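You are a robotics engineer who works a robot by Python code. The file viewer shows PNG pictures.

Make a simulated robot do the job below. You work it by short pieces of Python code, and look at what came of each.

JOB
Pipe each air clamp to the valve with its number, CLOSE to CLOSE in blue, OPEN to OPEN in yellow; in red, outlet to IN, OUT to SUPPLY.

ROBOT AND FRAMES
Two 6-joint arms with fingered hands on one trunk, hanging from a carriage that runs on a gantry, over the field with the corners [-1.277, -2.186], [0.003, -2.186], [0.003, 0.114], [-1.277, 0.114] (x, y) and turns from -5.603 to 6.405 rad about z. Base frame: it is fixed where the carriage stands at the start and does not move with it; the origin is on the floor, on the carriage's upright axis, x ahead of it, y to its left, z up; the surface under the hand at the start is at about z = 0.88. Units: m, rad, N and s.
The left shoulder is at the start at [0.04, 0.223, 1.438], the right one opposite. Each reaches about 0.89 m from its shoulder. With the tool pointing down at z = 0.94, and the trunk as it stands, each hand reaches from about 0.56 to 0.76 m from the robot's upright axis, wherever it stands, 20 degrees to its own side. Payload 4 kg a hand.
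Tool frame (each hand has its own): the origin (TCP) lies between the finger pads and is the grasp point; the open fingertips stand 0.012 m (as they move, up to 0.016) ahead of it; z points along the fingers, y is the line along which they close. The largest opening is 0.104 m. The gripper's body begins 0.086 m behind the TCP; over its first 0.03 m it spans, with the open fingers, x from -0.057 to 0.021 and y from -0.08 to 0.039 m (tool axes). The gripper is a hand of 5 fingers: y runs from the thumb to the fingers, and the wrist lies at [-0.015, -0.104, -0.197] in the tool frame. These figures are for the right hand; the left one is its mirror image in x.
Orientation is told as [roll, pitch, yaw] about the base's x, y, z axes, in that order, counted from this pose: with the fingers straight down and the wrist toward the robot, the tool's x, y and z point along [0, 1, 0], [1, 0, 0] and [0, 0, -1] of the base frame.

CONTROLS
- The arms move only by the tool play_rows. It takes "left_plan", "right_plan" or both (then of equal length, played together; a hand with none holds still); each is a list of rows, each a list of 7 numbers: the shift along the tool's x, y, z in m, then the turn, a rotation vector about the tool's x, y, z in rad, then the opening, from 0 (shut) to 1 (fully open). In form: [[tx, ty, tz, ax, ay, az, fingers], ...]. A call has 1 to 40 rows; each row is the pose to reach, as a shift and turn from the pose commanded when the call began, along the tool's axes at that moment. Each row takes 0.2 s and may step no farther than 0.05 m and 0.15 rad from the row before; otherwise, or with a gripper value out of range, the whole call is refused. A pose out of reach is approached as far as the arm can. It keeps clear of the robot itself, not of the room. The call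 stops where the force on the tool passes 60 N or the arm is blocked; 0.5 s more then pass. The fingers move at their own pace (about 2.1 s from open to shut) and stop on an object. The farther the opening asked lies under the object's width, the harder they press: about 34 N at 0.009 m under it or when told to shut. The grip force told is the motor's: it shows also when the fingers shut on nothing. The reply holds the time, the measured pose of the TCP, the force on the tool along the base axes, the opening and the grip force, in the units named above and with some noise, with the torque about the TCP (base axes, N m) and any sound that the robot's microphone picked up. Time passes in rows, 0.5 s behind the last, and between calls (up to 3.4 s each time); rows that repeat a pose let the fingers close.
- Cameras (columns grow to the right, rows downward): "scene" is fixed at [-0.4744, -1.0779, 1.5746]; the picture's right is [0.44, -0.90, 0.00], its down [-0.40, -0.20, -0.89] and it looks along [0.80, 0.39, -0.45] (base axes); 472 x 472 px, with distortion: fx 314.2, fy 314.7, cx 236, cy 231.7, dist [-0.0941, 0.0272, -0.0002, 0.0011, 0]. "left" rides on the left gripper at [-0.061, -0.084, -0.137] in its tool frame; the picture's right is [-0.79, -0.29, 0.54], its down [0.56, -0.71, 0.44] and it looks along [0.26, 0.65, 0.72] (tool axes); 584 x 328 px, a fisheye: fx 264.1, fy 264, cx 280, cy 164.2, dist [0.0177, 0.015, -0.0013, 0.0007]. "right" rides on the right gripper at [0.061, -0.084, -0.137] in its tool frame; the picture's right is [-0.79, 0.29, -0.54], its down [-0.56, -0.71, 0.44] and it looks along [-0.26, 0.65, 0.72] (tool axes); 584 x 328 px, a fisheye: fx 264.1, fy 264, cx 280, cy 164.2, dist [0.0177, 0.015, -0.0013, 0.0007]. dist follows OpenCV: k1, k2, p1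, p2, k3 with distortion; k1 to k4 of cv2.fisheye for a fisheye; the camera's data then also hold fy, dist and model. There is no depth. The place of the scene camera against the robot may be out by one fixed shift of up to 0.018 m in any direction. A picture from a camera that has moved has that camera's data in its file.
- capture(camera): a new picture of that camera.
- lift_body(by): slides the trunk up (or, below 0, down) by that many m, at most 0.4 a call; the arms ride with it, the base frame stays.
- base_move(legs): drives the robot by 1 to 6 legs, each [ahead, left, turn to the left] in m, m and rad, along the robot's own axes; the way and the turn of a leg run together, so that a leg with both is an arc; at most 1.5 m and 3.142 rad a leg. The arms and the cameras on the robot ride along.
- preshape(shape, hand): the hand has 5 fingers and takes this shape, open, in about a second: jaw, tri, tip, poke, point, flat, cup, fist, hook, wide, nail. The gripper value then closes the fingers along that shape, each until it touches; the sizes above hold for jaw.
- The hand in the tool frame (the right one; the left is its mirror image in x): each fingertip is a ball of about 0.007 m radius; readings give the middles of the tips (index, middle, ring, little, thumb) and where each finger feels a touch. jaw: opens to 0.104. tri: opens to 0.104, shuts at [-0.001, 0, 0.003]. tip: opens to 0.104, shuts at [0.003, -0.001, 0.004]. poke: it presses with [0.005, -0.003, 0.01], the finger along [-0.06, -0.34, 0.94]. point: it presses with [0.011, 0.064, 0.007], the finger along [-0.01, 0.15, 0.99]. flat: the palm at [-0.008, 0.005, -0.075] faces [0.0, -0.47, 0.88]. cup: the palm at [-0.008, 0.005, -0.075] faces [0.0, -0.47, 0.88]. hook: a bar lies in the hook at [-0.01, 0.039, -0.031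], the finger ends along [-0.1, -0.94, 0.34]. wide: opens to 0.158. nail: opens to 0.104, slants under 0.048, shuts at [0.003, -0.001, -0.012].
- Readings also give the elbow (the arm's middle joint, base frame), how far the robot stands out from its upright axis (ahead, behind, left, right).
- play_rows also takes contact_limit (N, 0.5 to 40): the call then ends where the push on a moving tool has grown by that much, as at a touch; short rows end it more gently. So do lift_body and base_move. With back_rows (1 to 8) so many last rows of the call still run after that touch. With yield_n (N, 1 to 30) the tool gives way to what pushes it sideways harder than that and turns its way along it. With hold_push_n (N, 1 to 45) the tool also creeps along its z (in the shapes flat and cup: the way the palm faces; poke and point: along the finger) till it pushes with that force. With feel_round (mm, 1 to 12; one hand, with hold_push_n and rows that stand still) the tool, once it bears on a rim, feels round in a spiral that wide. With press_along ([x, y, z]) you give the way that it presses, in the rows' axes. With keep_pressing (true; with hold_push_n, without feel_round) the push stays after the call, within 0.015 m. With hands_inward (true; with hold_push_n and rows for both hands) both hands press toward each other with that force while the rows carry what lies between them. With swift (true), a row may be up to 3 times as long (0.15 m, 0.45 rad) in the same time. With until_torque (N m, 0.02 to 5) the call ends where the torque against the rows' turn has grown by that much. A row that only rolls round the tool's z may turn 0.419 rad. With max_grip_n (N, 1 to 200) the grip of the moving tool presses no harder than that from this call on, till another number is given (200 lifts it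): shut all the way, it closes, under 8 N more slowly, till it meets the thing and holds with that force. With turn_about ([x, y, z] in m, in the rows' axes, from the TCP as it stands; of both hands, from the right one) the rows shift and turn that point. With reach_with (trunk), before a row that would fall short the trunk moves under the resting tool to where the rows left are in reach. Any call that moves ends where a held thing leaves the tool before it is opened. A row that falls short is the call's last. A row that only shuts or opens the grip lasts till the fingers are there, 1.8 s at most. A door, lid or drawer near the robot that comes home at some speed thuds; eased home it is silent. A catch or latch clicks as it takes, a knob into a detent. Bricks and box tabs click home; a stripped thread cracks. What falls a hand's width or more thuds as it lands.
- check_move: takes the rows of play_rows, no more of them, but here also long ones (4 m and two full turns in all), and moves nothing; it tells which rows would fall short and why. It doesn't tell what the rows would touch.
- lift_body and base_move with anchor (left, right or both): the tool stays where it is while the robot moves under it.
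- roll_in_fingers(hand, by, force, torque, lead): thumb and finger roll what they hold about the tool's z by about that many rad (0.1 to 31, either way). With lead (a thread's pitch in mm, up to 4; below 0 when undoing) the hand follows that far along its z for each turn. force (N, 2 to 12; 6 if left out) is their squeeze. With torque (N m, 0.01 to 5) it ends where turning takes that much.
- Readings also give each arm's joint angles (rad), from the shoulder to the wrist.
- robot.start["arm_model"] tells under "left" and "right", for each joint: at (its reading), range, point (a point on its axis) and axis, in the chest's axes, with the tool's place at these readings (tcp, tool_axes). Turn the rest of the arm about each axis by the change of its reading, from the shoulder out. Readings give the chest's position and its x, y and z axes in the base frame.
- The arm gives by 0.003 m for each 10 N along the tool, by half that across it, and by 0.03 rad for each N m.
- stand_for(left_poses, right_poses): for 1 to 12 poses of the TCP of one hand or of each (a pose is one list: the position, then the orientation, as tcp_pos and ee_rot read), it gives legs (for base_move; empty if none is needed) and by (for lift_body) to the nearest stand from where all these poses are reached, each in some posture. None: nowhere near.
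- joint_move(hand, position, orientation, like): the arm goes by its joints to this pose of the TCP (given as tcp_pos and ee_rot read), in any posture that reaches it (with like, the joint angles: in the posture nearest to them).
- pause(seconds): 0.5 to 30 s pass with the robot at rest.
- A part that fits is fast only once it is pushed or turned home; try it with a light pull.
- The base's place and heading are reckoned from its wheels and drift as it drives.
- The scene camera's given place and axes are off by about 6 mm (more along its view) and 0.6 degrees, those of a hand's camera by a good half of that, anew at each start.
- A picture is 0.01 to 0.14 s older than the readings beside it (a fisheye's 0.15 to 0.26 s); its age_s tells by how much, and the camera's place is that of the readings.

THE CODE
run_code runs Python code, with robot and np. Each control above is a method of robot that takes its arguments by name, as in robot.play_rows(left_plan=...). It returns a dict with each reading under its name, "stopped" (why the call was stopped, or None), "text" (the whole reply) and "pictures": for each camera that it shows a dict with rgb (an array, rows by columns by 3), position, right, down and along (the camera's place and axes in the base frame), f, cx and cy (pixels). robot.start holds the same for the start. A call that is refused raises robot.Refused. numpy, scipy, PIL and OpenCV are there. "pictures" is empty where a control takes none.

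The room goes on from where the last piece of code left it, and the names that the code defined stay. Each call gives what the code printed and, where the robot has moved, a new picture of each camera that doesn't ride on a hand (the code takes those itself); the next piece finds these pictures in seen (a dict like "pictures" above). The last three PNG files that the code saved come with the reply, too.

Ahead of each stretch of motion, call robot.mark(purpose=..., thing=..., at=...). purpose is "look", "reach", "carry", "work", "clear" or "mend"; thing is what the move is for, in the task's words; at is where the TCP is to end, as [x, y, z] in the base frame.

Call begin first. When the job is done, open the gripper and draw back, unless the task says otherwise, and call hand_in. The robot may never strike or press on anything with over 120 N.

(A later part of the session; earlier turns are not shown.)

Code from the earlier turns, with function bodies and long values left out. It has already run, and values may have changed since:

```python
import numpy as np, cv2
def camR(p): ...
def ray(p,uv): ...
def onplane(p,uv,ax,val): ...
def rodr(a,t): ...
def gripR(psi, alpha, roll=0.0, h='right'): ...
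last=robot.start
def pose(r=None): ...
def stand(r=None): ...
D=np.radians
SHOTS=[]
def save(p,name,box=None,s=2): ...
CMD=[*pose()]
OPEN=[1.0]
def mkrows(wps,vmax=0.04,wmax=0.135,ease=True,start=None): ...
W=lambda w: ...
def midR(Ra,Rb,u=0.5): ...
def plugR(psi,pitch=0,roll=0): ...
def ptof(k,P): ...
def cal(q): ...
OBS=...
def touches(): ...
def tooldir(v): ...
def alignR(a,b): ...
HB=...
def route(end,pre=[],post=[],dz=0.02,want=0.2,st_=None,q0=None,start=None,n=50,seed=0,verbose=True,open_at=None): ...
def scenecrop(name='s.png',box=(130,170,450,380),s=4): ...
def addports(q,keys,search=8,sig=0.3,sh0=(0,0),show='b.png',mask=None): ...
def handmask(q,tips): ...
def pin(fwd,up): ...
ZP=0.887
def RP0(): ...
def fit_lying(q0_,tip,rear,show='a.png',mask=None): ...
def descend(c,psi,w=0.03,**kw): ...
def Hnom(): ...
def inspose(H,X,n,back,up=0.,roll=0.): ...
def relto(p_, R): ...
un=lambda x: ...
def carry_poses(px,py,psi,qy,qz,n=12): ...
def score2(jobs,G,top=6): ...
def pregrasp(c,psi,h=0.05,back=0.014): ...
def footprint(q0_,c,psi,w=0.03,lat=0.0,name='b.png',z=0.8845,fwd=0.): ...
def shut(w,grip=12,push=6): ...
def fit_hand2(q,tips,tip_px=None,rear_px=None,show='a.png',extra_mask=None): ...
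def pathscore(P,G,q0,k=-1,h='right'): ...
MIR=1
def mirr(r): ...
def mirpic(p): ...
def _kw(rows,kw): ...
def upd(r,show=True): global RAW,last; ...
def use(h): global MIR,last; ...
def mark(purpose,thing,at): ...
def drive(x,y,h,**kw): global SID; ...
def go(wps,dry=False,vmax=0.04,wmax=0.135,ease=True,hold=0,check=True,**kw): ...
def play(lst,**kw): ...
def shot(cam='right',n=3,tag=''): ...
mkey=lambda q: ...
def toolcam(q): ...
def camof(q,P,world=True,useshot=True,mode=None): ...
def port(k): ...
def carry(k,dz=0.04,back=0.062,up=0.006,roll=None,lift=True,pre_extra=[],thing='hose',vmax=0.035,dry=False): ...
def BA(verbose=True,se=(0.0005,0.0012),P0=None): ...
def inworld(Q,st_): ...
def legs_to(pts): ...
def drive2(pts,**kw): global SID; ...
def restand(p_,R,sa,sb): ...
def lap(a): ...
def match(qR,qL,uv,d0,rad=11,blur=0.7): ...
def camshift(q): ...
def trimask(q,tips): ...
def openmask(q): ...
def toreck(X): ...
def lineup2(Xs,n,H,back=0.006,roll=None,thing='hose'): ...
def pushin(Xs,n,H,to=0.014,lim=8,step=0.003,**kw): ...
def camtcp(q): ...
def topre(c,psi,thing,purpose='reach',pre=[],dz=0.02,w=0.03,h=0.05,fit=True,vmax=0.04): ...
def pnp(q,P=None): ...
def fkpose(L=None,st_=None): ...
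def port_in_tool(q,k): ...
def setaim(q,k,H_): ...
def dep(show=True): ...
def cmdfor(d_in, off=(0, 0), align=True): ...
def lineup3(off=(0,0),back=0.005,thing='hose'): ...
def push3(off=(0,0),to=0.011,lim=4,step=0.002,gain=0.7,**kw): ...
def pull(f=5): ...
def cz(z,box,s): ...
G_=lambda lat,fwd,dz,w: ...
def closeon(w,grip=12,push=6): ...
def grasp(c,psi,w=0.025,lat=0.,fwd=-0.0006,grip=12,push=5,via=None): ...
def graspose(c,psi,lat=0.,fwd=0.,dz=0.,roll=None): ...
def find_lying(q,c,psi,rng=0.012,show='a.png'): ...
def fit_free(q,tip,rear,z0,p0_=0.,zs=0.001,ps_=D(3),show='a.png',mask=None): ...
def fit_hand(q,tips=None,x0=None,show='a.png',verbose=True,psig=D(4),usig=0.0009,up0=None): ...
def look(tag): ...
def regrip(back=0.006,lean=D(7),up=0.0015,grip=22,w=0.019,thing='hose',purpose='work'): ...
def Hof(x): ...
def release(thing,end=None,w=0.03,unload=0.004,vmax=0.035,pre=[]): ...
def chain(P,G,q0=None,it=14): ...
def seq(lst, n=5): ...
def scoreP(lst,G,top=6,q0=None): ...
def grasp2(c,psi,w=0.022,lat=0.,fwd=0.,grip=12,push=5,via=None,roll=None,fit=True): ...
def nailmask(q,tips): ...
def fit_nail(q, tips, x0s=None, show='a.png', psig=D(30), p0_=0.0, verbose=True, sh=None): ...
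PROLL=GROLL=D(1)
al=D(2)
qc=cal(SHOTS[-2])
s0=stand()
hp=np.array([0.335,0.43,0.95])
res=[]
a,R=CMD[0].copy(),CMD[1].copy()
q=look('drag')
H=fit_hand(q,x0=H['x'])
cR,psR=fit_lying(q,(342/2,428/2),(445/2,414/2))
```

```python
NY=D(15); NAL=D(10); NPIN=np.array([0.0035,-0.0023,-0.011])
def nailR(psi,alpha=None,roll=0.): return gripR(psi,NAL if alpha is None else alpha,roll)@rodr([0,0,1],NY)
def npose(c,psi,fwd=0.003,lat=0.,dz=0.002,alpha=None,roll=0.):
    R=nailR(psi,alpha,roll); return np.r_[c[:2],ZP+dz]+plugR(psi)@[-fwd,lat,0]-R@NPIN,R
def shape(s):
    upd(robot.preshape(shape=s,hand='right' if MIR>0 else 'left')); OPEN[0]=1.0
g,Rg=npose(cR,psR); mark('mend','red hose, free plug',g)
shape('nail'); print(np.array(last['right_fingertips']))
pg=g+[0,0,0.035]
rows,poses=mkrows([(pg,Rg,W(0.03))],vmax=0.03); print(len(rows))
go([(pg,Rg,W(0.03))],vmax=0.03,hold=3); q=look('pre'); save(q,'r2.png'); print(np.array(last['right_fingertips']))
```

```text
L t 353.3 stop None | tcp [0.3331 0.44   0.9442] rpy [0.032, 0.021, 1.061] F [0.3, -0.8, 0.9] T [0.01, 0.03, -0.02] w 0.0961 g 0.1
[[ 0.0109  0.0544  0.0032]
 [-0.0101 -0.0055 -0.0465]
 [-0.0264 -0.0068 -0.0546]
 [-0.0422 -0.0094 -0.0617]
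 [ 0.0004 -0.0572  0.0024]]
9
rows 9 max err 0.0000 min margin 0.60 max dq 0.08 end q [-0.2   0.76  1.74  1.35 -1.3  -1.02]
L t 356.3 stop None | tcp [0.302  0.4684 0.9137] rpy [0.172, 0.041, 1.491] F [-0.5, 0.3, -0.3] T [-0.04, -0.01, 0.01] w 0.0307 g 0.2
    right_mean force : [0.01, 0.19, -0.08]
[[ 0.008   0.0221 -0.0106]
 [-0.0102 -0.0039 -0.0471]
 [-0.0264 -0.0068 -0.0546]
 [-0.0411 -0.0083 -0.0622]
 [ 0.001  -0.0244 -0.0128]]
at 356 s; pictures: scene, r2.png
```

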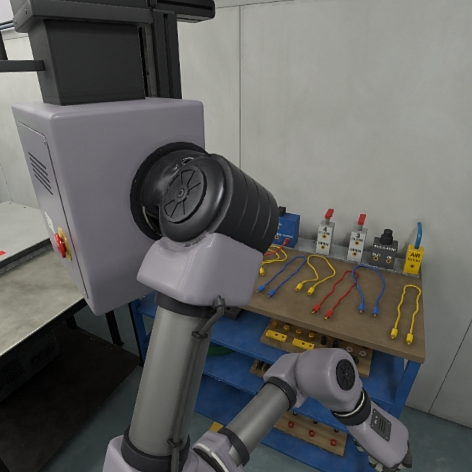

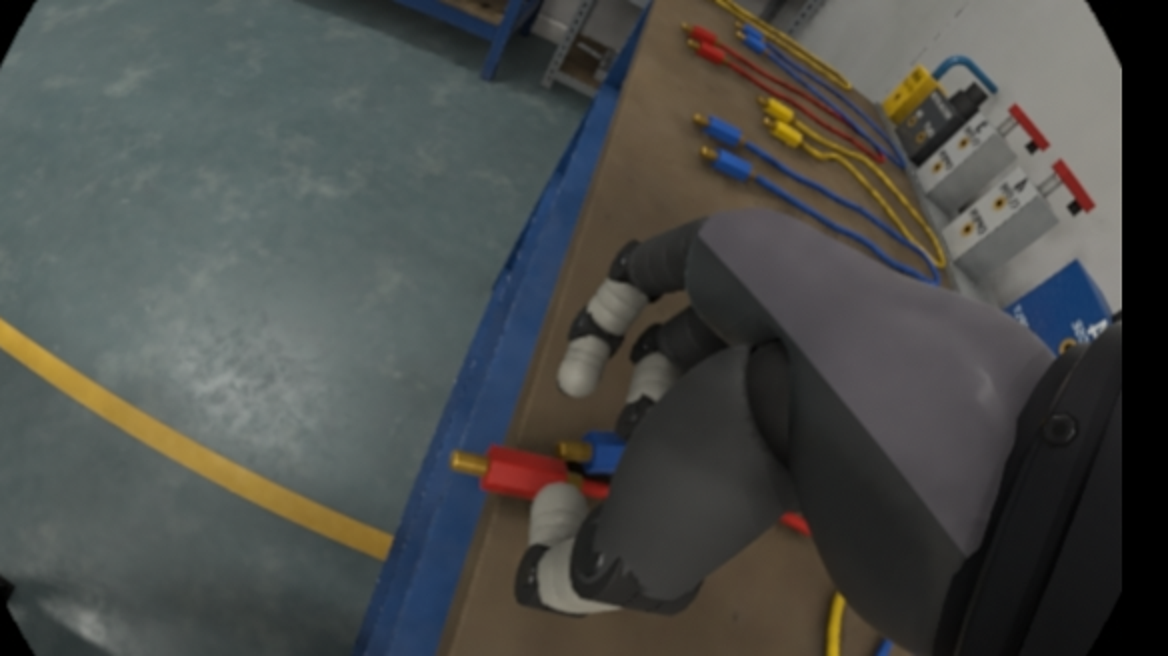

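```python
def ngrasp(c,psi,w=0.027,fwd=0.003,lat=0.,grip=6,push=3.5,via=None,alpha=None,roll=0.,fit=True):
    g,Rg=npose(c,psi,fwd,lat,0.002,alpha,roll); off=CMD[0]-pose()[0]; off[2]=0; g=g+off*0.5
    go((via or [])+[(g+[0,0,0.012],Rg,W(w+0.001)),(g,Rg,W(w))],vmax=0.022)
    a=CMD[0].copy(); R=CMD[1].copy()
    play([(a,R,W(w))]*3+[(a,R,0.0)]*5,max_grip_n=grip,hold_push_n=push,press_along=tooldir([0,0,-1]))
    if last['right_grip_force']<grip-1.5: play([(CMD[0].copy(),CMD[1].copy(),0.0)]*3)
    touches(); q=look('shut'); save(q,'r2.png'); return q,(fit_nail(q,q['tips'],p0_=-(NAL if alpha is None else alpha)) if fit else None)
q,H=ngrasp(cR,psR)
```

```text
rows 4 max err 0.0000 min margin 0.69 max dq 0.04 end q [-0.16  0.67  1.63  1.28 -1.32 -1.12]
L t 357.5 stop None | tcp [0.3032 0.4713 0.8777] rpy [0.172, 0.041, 1.491] F [0.0, 0.3, 0.4] T [-0.01, 0.0, 0.01] w 0.0283 g 0.0
L t 360.9 stop None | tcp [0.3031 0.4703 0.8733] rpy [0.172, 0.041, 1.491] F [-1.7, -0.2, 3.9] T [0.01, -0.02, 0.04] w 0.0094 g 6.3
    right_mean force : [-0.42, 0.06, 2.02]
tips tool [ 0.0066  0.0076 -0.0115 -0.     -0.0186 -0.0132] world [0.2992 0.4787 0.8854 0.3039 0.4521 0.8871]
  touch 0 [0.0055, 0.0054, -0.0114] rel [-0.0011 -0.0022  0.0001] world [0.3001 0.4765 0.8852]
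  touch 4 [0.0004, -0.0129, -0.0117] rel [0.0004 0.0057 0.0015] world [0.3037 0.4578 0.8854]
in pinch fwd,lat,up [ 3.  -0.7  0.1] yaw,pitch,roll [ 16.5 -12.2  31.8] sd [0.2 0.4] rms 3.9 tip [ 31.8 -13.2  -6. ]
at 361 s; pictures: scene, r2.png, a.png
```

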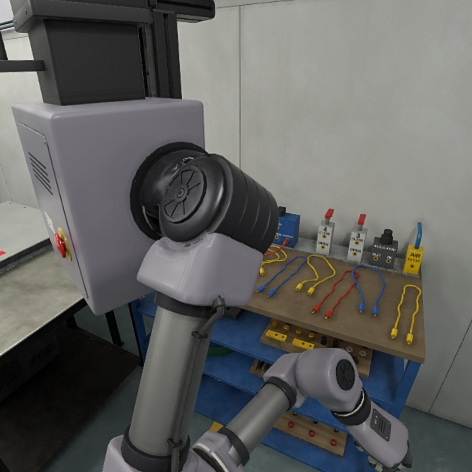

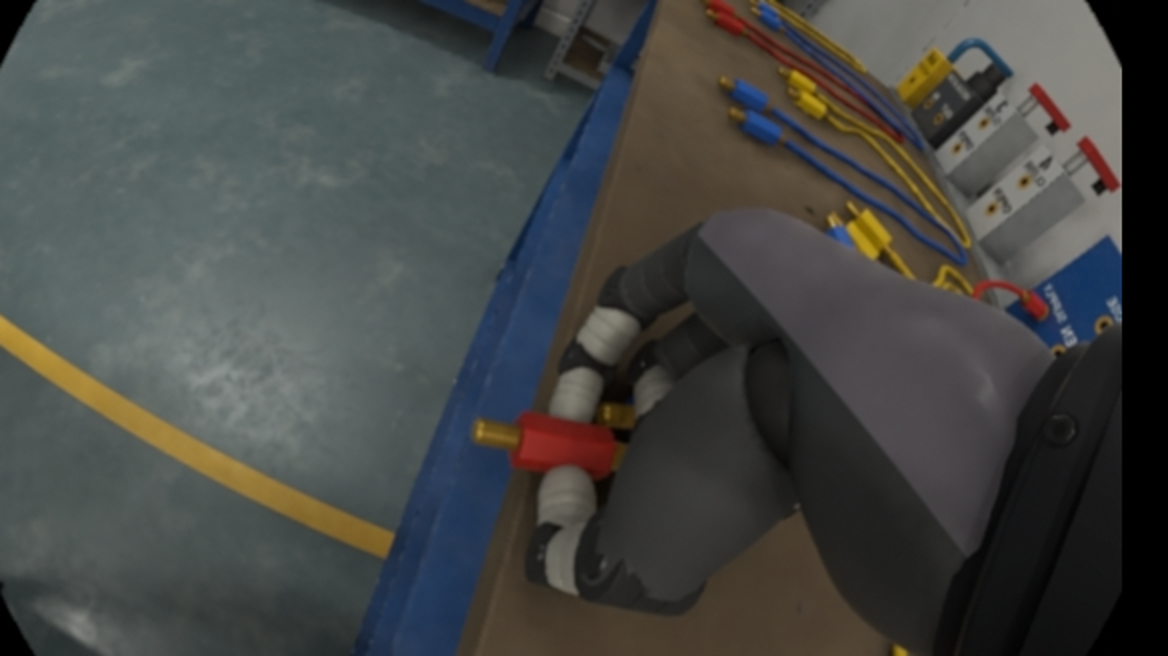

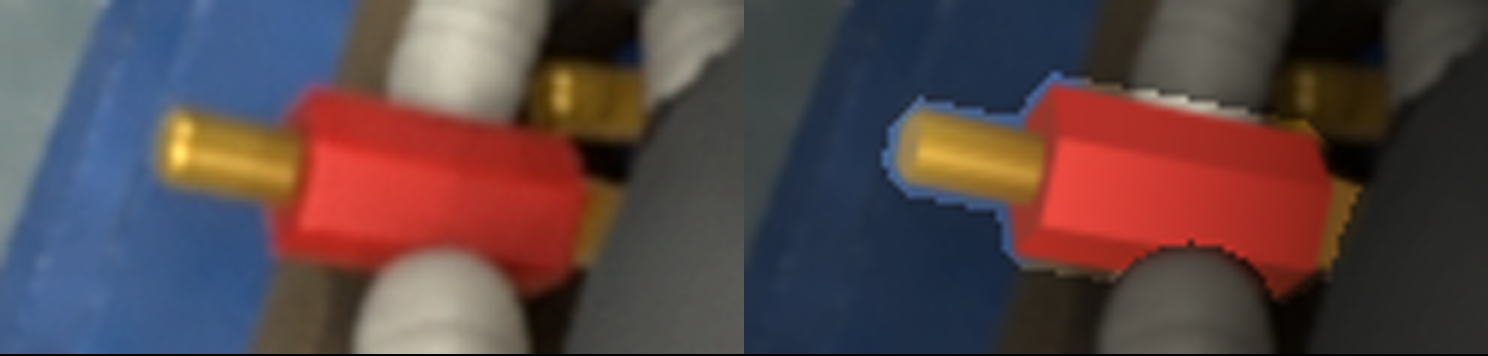

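```python
a,R=CMD[0].copy(),CMD[1].copy(); mark('carry','red hose to regulator OUT',[0.62,1.098,0.93])
go([(a+[0,0,0.016],R,0.0),(np.array([0.335,0.455,0.93]),nailR(D(155)),0.0)],vmax=0.025,wmax=0.145); touches()
q=look('lift'); save(q,'r2.png'); H=fit_nail(q,q['tips'],p0_=-NAL)
```

```text
rows 7 max err 0.0000 min margin 0.65 max dq 0.16 end q [-0.38  0.89  1.86  1.2  -0.85 -0.36]
L t 362.9 stop None | tcp [0.333  0.4545 0.9307] rpy [0.163, 0.044, 0.878] F [0.0, -0.7, -0.3] T [-0.02, -0.04, -0.01] w 0.0084 g 3.1
tips tool [ 0.0072  0.0075 -0.0129  0.0008 -0.0182 -0.0132] world [0.3343 0.4639 0.9443 0.3228 0.4401 0.9446]
  touch 0 [0.0044, 0.0022, -0.0125] rel [-0.0028 -0.0053  0.0004] world [0.333  0.4581 0.9436]
  touch 4 [0.0012, -0.0136, -0.0124] rel [0.0004 0.0046 0.0008] world [0.3253 0.4439 0.9437]
in pinch fwd,lat,up [ 2.9  0.3 -2.9] yaw,pitch,roll [17.7  0.7 15.5] sd [0.3 0.4] rms 3.9 tip [ 32.7 -14.8 -10.5]
at 363 s; pictures: scene, r2.png, a.png
```

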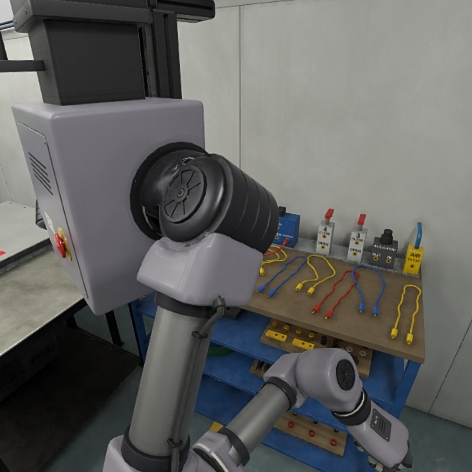

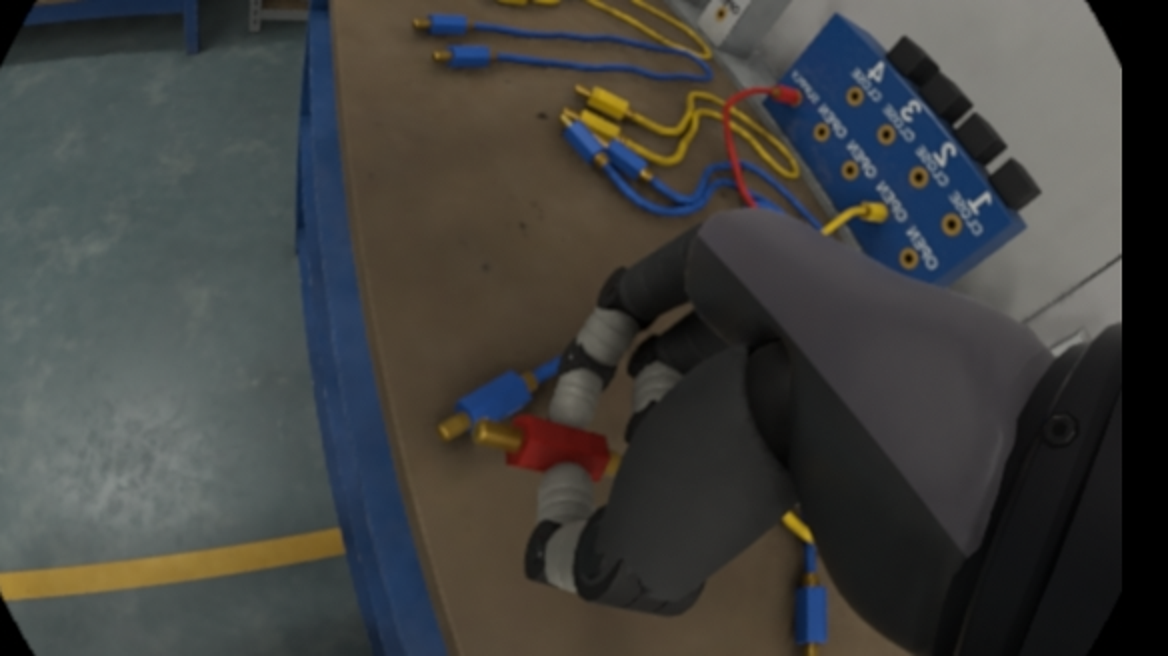

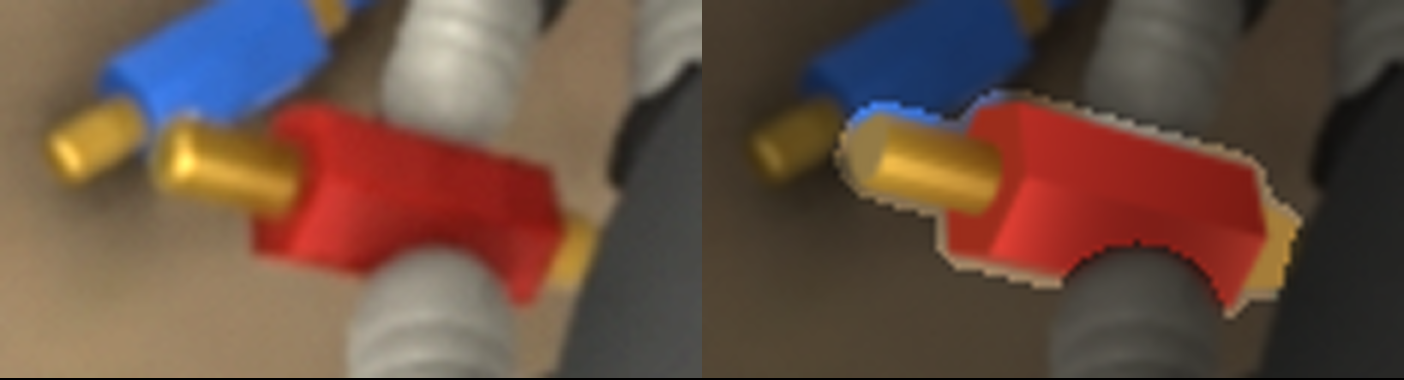

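```python
a,R=CMD[0].copy(),CMD[1].copy()
play([(a+[0.001,0.004,0.002],rodr([0,0,1],D(-3))@R,0.0),(a+[0.002,0.008,0.004],rodr([0,0,1],D(-6))@R,0.0)],max_grip_n=9); touches()
if last['right_width']>0.004 and last['right_grip_force']>4:
    drive2([(-0.012,1.26,0.5)]); touches()
q=look('drag'); save(q,'r2.png'); H=fit_nail(q,q['tips'],p0_=-NAL/2)
```

```text
L t 363.6 stop None | tcp [0.3361 0.4625 0.9343] rpy [0.165, 0.045, 0.773] F [-0.5, 0.1, -0.1] T [-0.0, 0.05, -0.0] w 0.0083 g 4.4
tips tool [ 0.0072  0.0075 -0.0129  0.0005 -0.0178 -0.013 ] world [0.3384 0.4717 0.9479 0.3249 0.4493 0.948 ]
  touch 0 [0.0042, 0.0021, -0.0122] rel [-0.003  -0.0054  0.0007] world [0.3365 0.4659 0.9469]
  touch 4 [0.0026, -0.013, -0.0117] rel [0.0021 0.0048 0.0013] world [0.3267 0.4543 0.9468]
L t 367.0 stop None | tcp [0.4994 1.0753 0.9338] rpy [0.163, 0.045, 0.879] F [0.3, 0.1, -1.2] T [-0.0, 0.03, 0.01] w 0.008 g 4.5
stand [-0.0045  1.2625  0.499   1.4387]
tips tool [ 0.0072  0.0075 -0.0129  0.0015 -0.0178 -0.0137] world [0.5007 1.0847 0.9473 0.489  1.0616 0.9483]
  touch 0 [0.0058, 0.002, -0.012] rel [-0.0014 -0.0055  0.0009] world [0.4981 1.0797 0.9465]
  touch 4 [0.0012, -0.0123, -0.0107] rel [-0.0003  0.0055  0.003 ] world [0.4923 1.0659 0.9451]
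in pinch fwd,lat,up [ 2.5  0.4 -3.9] yaw,pitch,roll [ 6.4  3.4 13. ] sd [0.3 0.4] rms 2.3 tip [ 34.   -8.9 -11.1]
at 368 s; pictures: scene, r2.png, a.png
```

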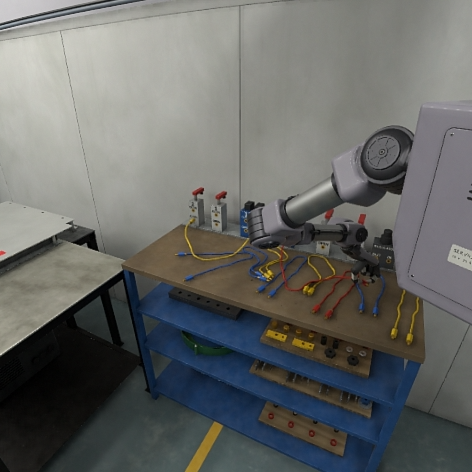

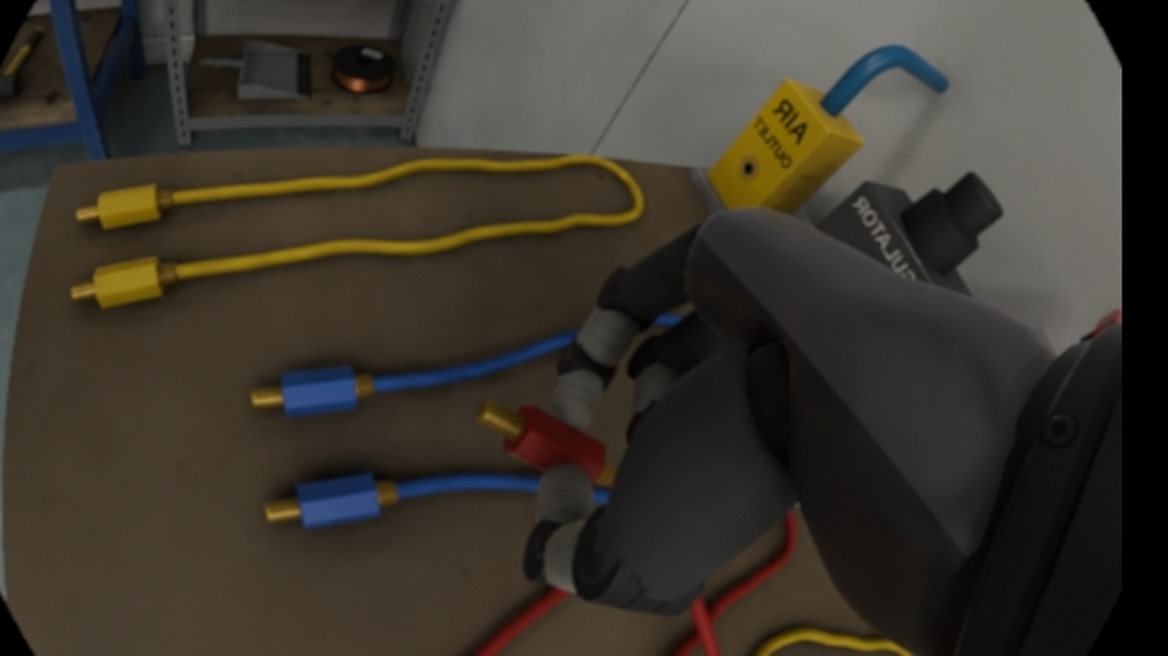

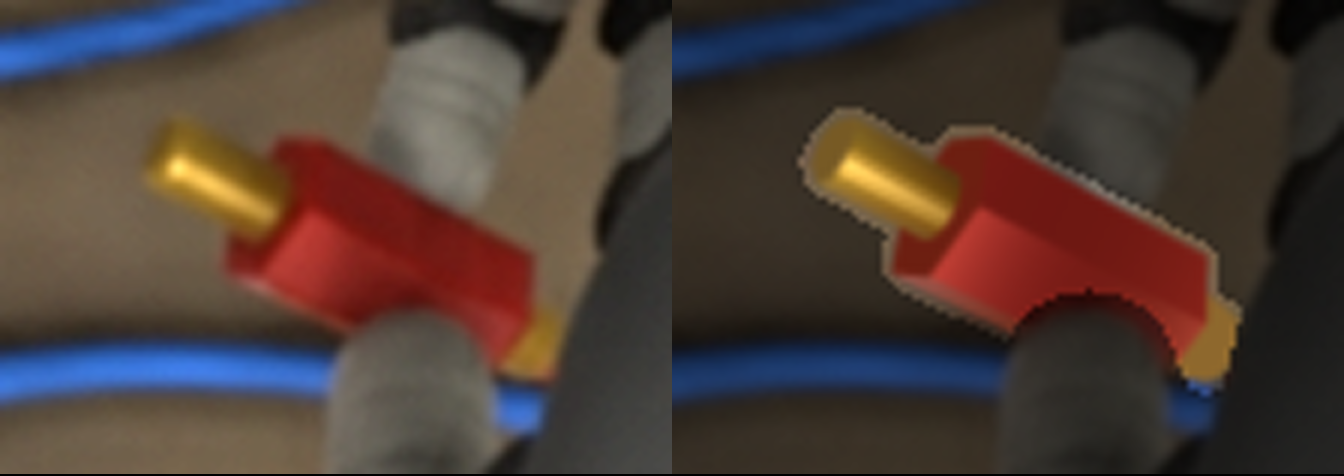

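```python
scenecrop('s.png',(165,185,435,345),5)
tc=toolcam(q)
for nm_,uv in (('IP',(562,570)),('MCP',(620,560)),('MCP2',(650,545)),('meta',(690,450)),('CMC',(790,420)),('body',(900,400))):
    r=ray(tc,np.array(uv)/2)
    print(nm_,[np.round((tc['position']+r*(x-tc['position'][0])/r[0])*1000,0).tolist() for x in (-0.01,0.0,0.01,0.02)])
def sil(uvs,c):
    # radius of the sphere at c that touches the given silhouette pixels
    return [round(1000*np.linalg.norm(np.cross(c-tc['position'],ray(tc,np.array(u)/2)/np.linalg.norm(ray(tc,np.array(u)/2)))),1) for u in uvs]
for uv,ed in (((562,570),[(526,570),(565,612)]),((640,545),[(578,545),(650,612)]),((715,460),[(625,440),(690,365)])):
    r=ray(tc,np.array(uv)/2); c=tc['position']+r*(0-tc['position'][0])/r[0]; print(c,sil(ed,c))
```

```text
IP [[-10.0, -38.0, -6.0], [0.0, -44.0, -24.0], [10.0, -50.0, -41.0], [20.0, -56.0, -59.0]]
MCP [[-10.0, -38.0, -33.0], [0.0, -44.0, -47.0], [10.0, -50.0, -61.0], [20.0, -55.0, -75.0]]
MCP2 [[-10.0, -36.0, -43.0], [0.0, -42.0, -56.0], [10.0, -48.0, -68.0], [20.0, -54.0, -81.0]]
meta [[-10.0, -11.0, -51.0], [0.0, -20.0, -63.0], [10.0, -29.0, -74.0], [20.0, -39.0, -86.0]]
CMC [[-10.0, -14.0, -82.0], [0.0, -23.0, -90.0], [10.0, -32.0, -97.0], [20.0, -41.0, -105.0]]
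body [[-10.0, -20.0, -108.0], [0.0, -29.0, -112.0], [10.0, -37.0, -116.0], [20.0, -45.0, -120.0]]
[ 0.     -0.0442 -0.0237] [np.float64(9.0), np.float64(10.8)]
[ 0.     -0.0411 -0.0525] [np.float64(13.2), np.float64(14.6)]
[ 0.     -0.0253 -0.0709] [np.float64(19.0), np.float64(20.2)]
at 372 s; pictures: s.png
```

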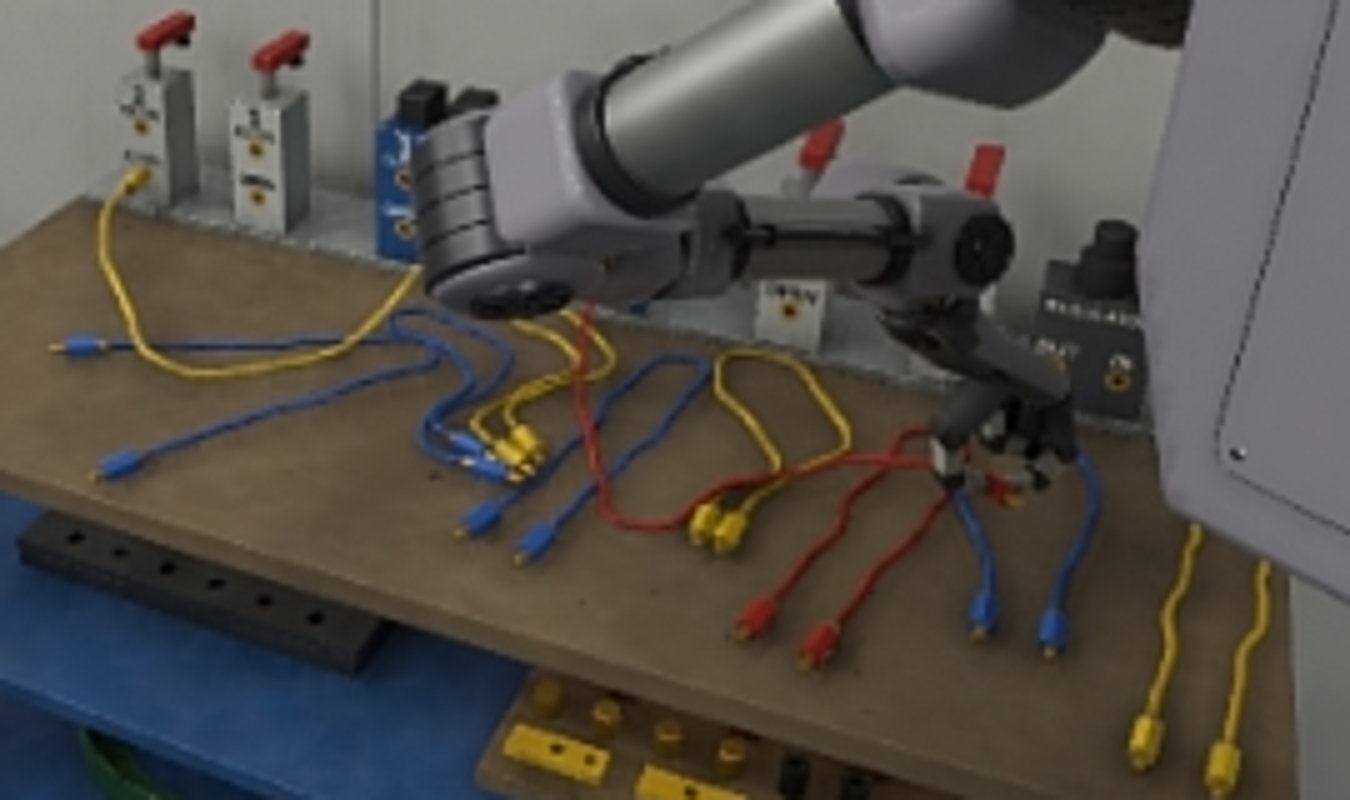

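```python
def ninspose(H,X,n,back,up=0.,roll=0.):
    R=nailR(0,0,roll); R=alignR(R@H['d'],n)@R
    return X-back*n+[0,0,up]-R@H['tip'],R
def Hn(fwd=0.005,yaw=D(14),pitch=D(-2),up=-0.002):
    B=np.diag([1.,-1,-1])@plugR(yaw,pitch,0); c=np.array([0.004,-0.005,-0.013])+B@[fwd,0,up]; return dict(c=c,R=B,d=B[:,0],tip=c+B[:,0]*0.0272)
def ncarry(k,H,roll=0.,dz=0.03,back=0.075,up=0.006,lift=True,pre_extra=[],thing='hose',vmax=0.035,dry=False):
    X,n=port(k); e=ninspose(H,X,n,back,up,roll); a=CMD[0].copy(); R=CMD[1].copy()
    pre=([(a+[0,0,0.014],R,0.0),(a+[0.003,0,0.045],midR(R,e[1],0.04),0.0)] if lift else [])+pre_extra
    wps=route((*e,0.0),pre=pre,dz=dz)
    if dry: go(wps,vmax=vmax,wmax=0.14,dry=True); return wps
    mark('carry',thing,e[0]); go(wps,vmax=vmax,wmax=0.14,hold=2); touches()
    q=look(k); save(q,'r2.png'); return q
q=ncarry('OUT',Hn(0.0025,D(14),D(2)),lift=False,thing='red hose to regulator OUT'); H=fit_nail(q,q['tips'],p0_=0.)
```

```text
route [0. 0. 0. 0. 0. 0.] q min 0.11 len 0.13 rows 22 clear 0.007
rows 21 max err 0.0000 min margin 0.11 max dq 0.21 end q [ 0.45  0.15  1.03 -0.38 -1.9   2.16]
L t 376.6 stop None | tcp [0.6023 1.0934 0.9226] rpy [-0.034, -0.006, -1.809] F [-0.6, -0.3, -0.7] T [0.03, -0.02, -0.0] w 0.0065 g 4.0
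    right_mean force : [0.24, -0.33, -0.36]
tips tool [ 0.0067  0.0063 -0.0113 -0.0006 -0.0185 -0.0127] world [0.6077 1.0857 0.9337 0.6065 1.1115 0.9352]
  touch 0 [0.0045, 0.0026, -0.0112] rel [-0.0022 -0.0037  0.0001] world [0.6064 1.0898 0.9337]
  touch 4 [0.0012, -0.0132, -0.0129] rel [ 0.0018  0.0053 -0.0002] world [0.607  1.1059 0.9354]
in pinch fwd,lat,up [ 3.9 -0.6 -2.8] yaw,pitch,roll [17.6 11.3  7.6] sd [0.3 0.3] rms 3.5 tip [ 32.9 -14.9 -15.3]
at 377 s; pictures: scene, r2.png, a.png
```

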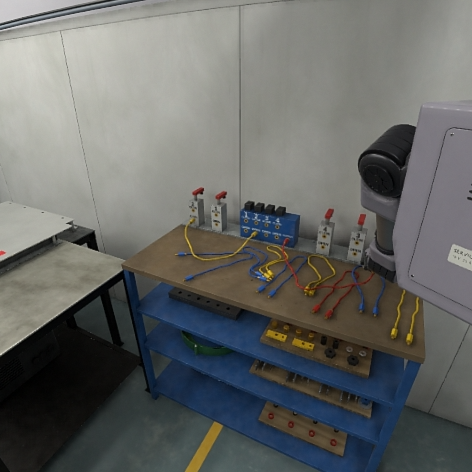

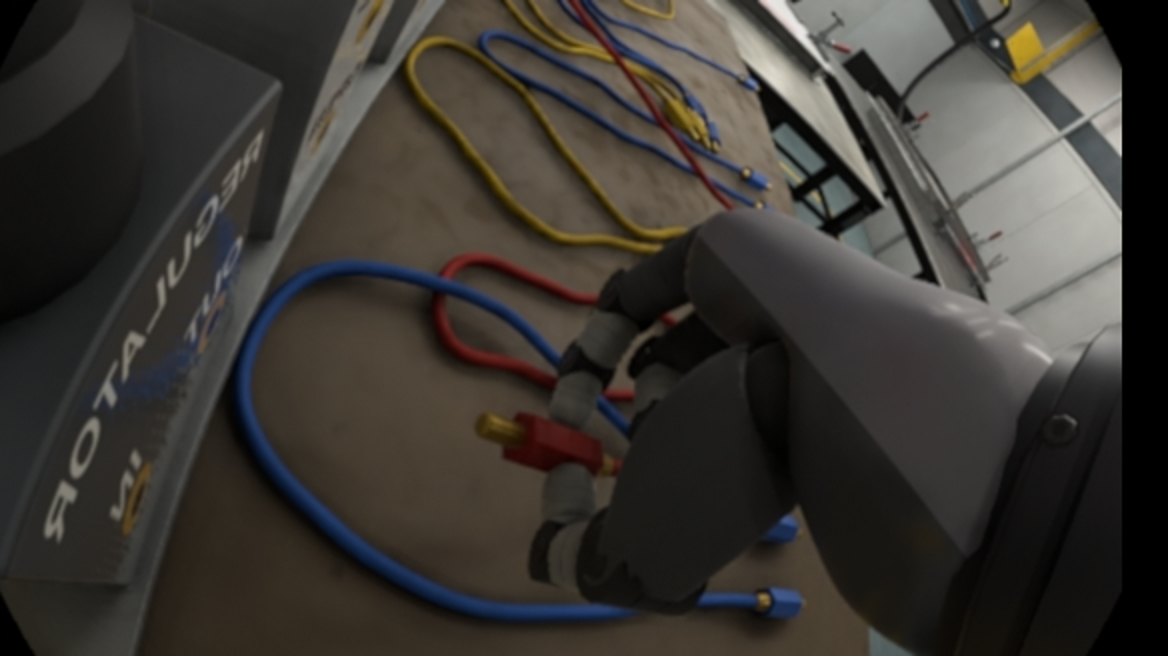

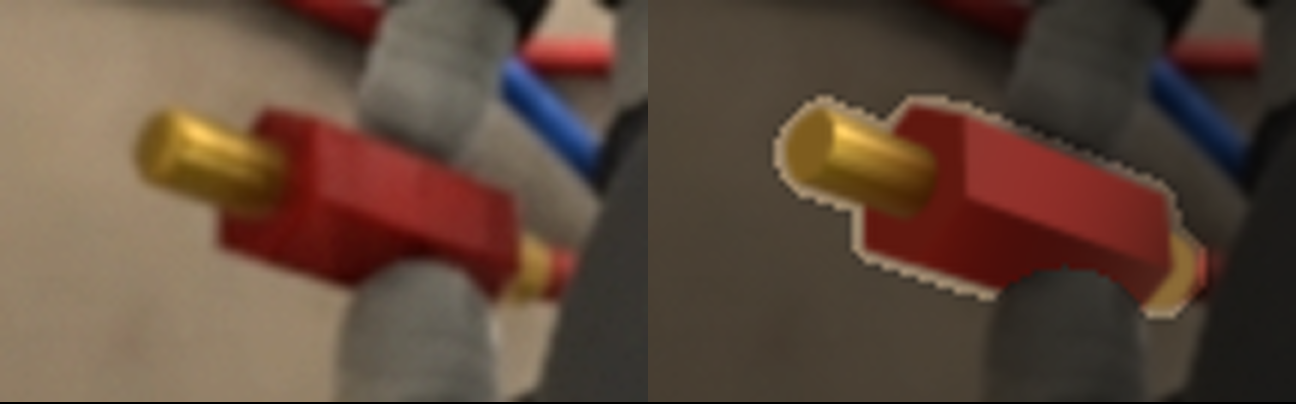

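```python
NY=D(16); NP=np.array([0.0035,-0.0055,-0.011])
X,n=port('OUT'); print(X,n)
for ln in (15,22,28):
    for ro in (0,6,12):
        R=nailR(0,D(ln),D(ro)); P=[(X-n*b+[0,0,dz]-R@NP,R) for b,dz in ((0.08,0),(0.05,-0.007),(0.018,0))]
        m,Q=chain(P,stand()[None]); cam=P[-1][0]+R@HB[0]; print(ln,ro,np.round(m[:,0],2),np.round(Q[0],2),'cam',np.round(cam,3))
```

```text
[0.7119 1.0973 0.9258] [1.     0.0043 0.    ]
15 0 [0.3  0.34 0.24] [ 0.6   0.16  0.73 -0.45 -1.55  2.39] cam [0.736 1.157 1.067]
15 6 [0.3  0.38 0.29] [ 0.56  0.2   0.84 -0.33 -1.56  2.35] cam [0.736 1.142 1.073]
15 12 [0.3  0.38 0.34] [ 0.52  0.23  0.92 -0.2  -1.57  2.32] cam [0.736 1.126 1.077]
22 0 [0.38 0.38 0.3 ] [ 0.51  0.16  0.86 -0.49 -1.5   2.46] cam [0.718 1.157 1.071]
22 6 [0.38 0.43 0.35] [ 0.47  0.19  0.95 -0.37 -1.5   2.43] cam [0.718 1.141 1.077]
22 12 [0.38 0.45 0.39] [ 0.44  0.22  1.03 -0.24 -1.51  2.41] cam [0.718 1.125 1.081]
28 0 [0.45 0.41 0.34] [ 0.44  0.15  0.93 -0.54 -1.44  2.53] cam [0.703 1.157 1.073]
28 6 [0.45 0.45 0.38] [ 0.41  0.18  1.02 -0.42 -1.44  2.5 ] cam [0.703 1.141 1.079]
28 12 [0.46 0.49 0.42] [ 0.38  0.21  1.09 -0.29 -1.44  2.49] cam [0.703 1.125 1.082]
at 377 s; pictures: none, as the robot has not moved
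```

```python
ILEAN=D(24); NROLL=D(8)
R=nailR(0,ILEAN,NROLL); e=X-n*0.080+[0,0,-0.004]-R@NP
mark('carry','red hose to regulator OUT',e); go([(e,R,0.0)],vmax=0.02,hold=2); touches()
q=look('OUT'); save(q,'r2.png'); H=fit_nail(q,q['tips'],p0_=D(-10)); print('world dir',pose()[1]@H['d'])
```

```text
rows 6 max err 0.0000 min margin 0.13 max dq 0.07 end q [ 0.24  0.16  1.3  -0.35 -1.59  2.45]
L t 379.0 stop None | tcp [0.6317 1.0951 0.9099] rpy [0.365, 0.244, -1.836] F [-1.1, 0.1, -0.5] T [-0.02, -0.03, 0.03] w 0.0063 g 4.0
    right_mean force : [0.47, 0.23, -0.08]
tips tool [ 0.0058  0.0073 -0.0109 -0.0006 -0.0185 -0.0127] world [0.6305 1.085  0.92   0.6308 1.111  0.9257]
  touch 0 [0.0046, 0.0016, -0.0118] rel [-0.0012 -0.0057 -0.0009] world [0.6306 1.0906 0.9218]
  touch 4 [0.0025, -0.0133, -0.0121] rel [0.0031 0.0052 0.0006] world [0.6324 1.1052 0.9249]
in pinch fwd,lat,up [ 4.3 -0.7 -3.3] yaw,pitch,roll [20.  -2.   8.4] sd [0.2 0.4] rms 3.9 tip [ 32.4 -15.6  -7.4]
world dir [0.9265 0.0158 0.3759]
at 380 s; pictures: scene, r2.png, a.png
```

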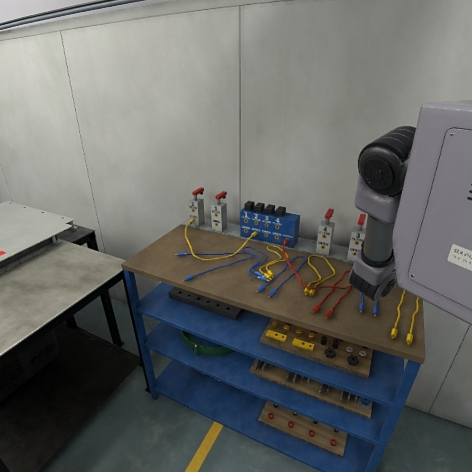

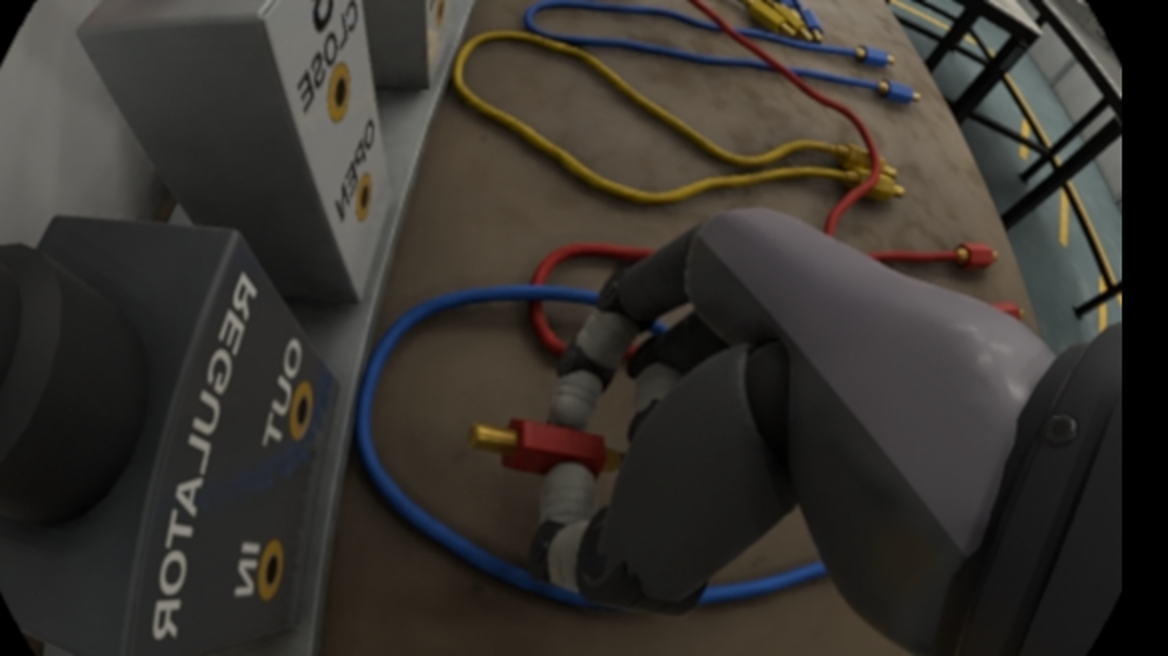

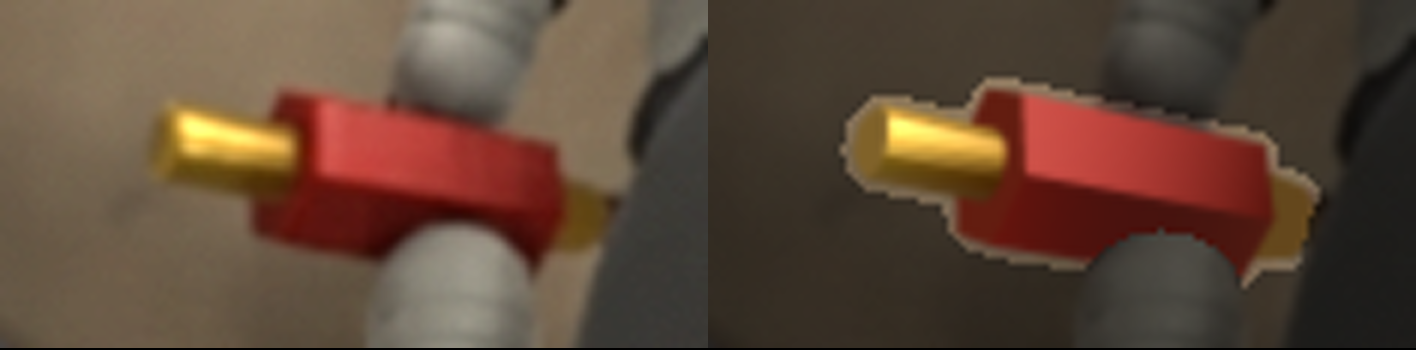

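```python
q=look('OUT'); H=fit_nail(q,q['tips'],p0_=D(-10)); print('world dir',pose()[1]@H['d'])
F=addports(q,['OUT','IN','c3O','c3C','c4O'],search=14)
```

```text
in pinch fwd,lat,up [ 5.3 -0.7 -3.4] yaw,pitch,roll [19.5 -9.1  7.2] sd [0.3 0.4] rms 4.2 tip [ 32.6 -15.5  -3.3]
world dir [0.9655 0.0228 0.2592]
   OUT [150.4 204.8] shift [-2.7 -0.1] score 8.6
   IN [135.1 284.5] shift [-2.9 -0. ] score 9.1
   c3O [181.4  98. ] shift [-2.4  0.1] score 7.6
   c3C [169.4  45.6] shift [-3.1 -0. ] score 8.9
   c4O [225.   37.9] shift [ 3.8 33. ] score 8.8
at 383 s; pictures: a.png, b.png
```

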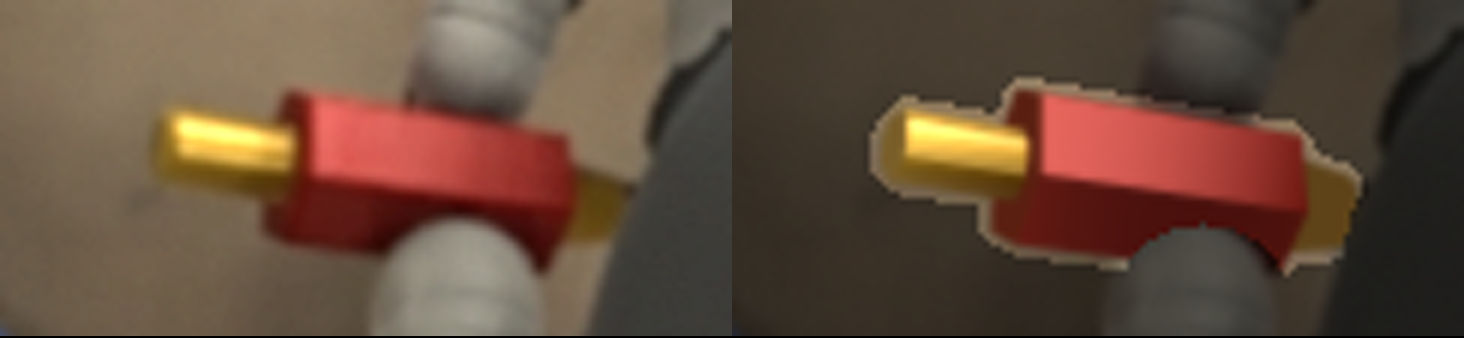

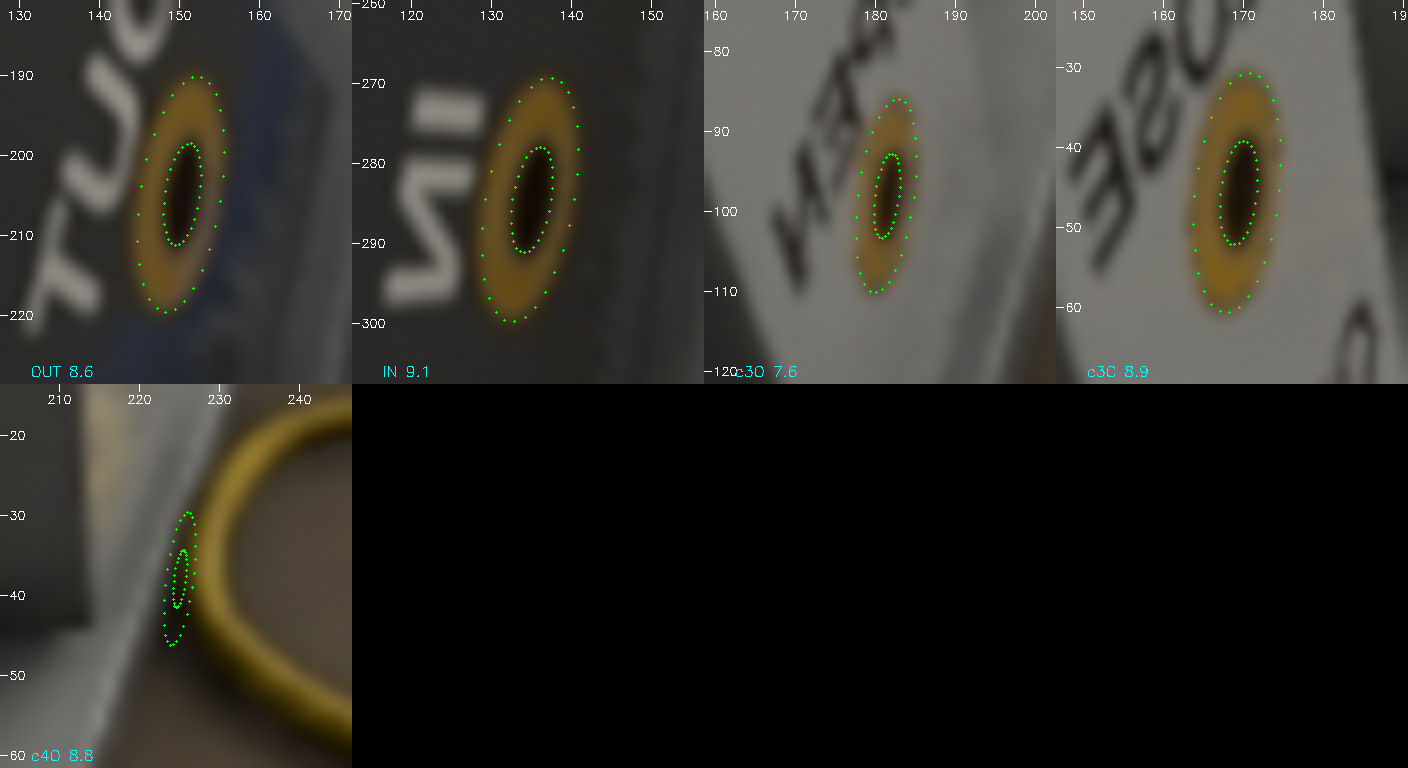

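```python
OBS.pop(); F=addports(q,['c4O'],search=1,sh0=(-2.3,0),show=None)
if np.abs(F['c4O'][1]-[-2.3,0]).max()>1.5: OBS.pop()
import time; t0=time.time(); PAR=BA(verbose=q['id'],se=(0.001,0.002)); print(time.time()-t0, PAR['y'])
def port_in_tool2(q,k):
    cam=camof(q,PAR); mv=np.array([1,q.get('mir',1),1.]); X=ptof(k,PAR)*mv; n=np.array([1,-PAR['x'][1],0])*mv; n/=np.linalg.norm(n)
    uv=[o[2] for o in OBS if o[0] is q and o[1]==k]
    if uv: r=ray(cam,uv[0]); X=cam['position']+r*((X-cam['position'])@r)
    tc=toolcam(q); Rr=camR(tc)@camR(cam).T; return tc['position']+Rr@(X-cam['position']),Rr@n,Rr@[0,0,1.]
for f in (port_in_tool,port_in_tool2):
    Xt,nt,zt=f(q,'OUT'); a,R=pose(); v=H['tip']-Xt; print(a+R@Xt,'tip-port',np.round(np.array([v@nt,v@np.cross(zt,nt),v@zt])*1000,1))
print(pnp(q)[2]*1000, fkpose()[0],pose()[0],CMD[0])
q2=look('OUT'); H2=fit_nail(q2,q2['tips'],p0_=D(-10)); print('world dir',pose()[1]@H2['d'])
```

```text
c4O [219.8   4. ] shift [-1.4 -0.9] score 5.1
108 right OUT rms 0.06 e [-0.   0.  -0.4  1.2  0.  -0. ] []
cost 39.0
m [-4.6 -0.5  3.2  5.2 -1.8  4.9] +- [0.8 0.9 1.4 1.7 1.6 3. ]
mL [ 5.2  2.4 -1.9 -2.9  1.7  0.1] +- [0.9 0.9 1.5 1.5 1.5 3.4]
x [712.8  -0. ] +- [2.2 3.9]
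z [925.8 975.7] +- [1.4 1.4]
s6 [-0.1 -1.6  2.8] +- [3.8 4.4 5.8]
7.706956386566162 [-0.2459 -0.3764 -0.5315 -0.5814 -0.6313 -0.6814 -0.7314 -0.8861 -1.0163 -1.0972 -1.1454 -1.2315]
[0.7134 1.0975 0.9262] tip-port [-50.4   1.2   1.7]
[0.7133 1.0975 0.9263] tip-port [-50.4   1.2   1.6]
[0.7126 0.4217 0.5016 2.4283 4.8468 1.4732] [0.6357 1.0957 0.9097] [0.6317 1.0951 0.9099] [0.6319 1.0944 0.9092]
in pinch fwd,lat,up [ 5.4 -0.6 -2.7] yaw,pitch,roll [21.3 -9.4  7.9] sd [0.2 0.4] rms 3.8 tip [ 32.4 -16.5  -3.8]
world dir [0.9651 0.0547 0.2562]
at 387 s; pictures: a.png
```

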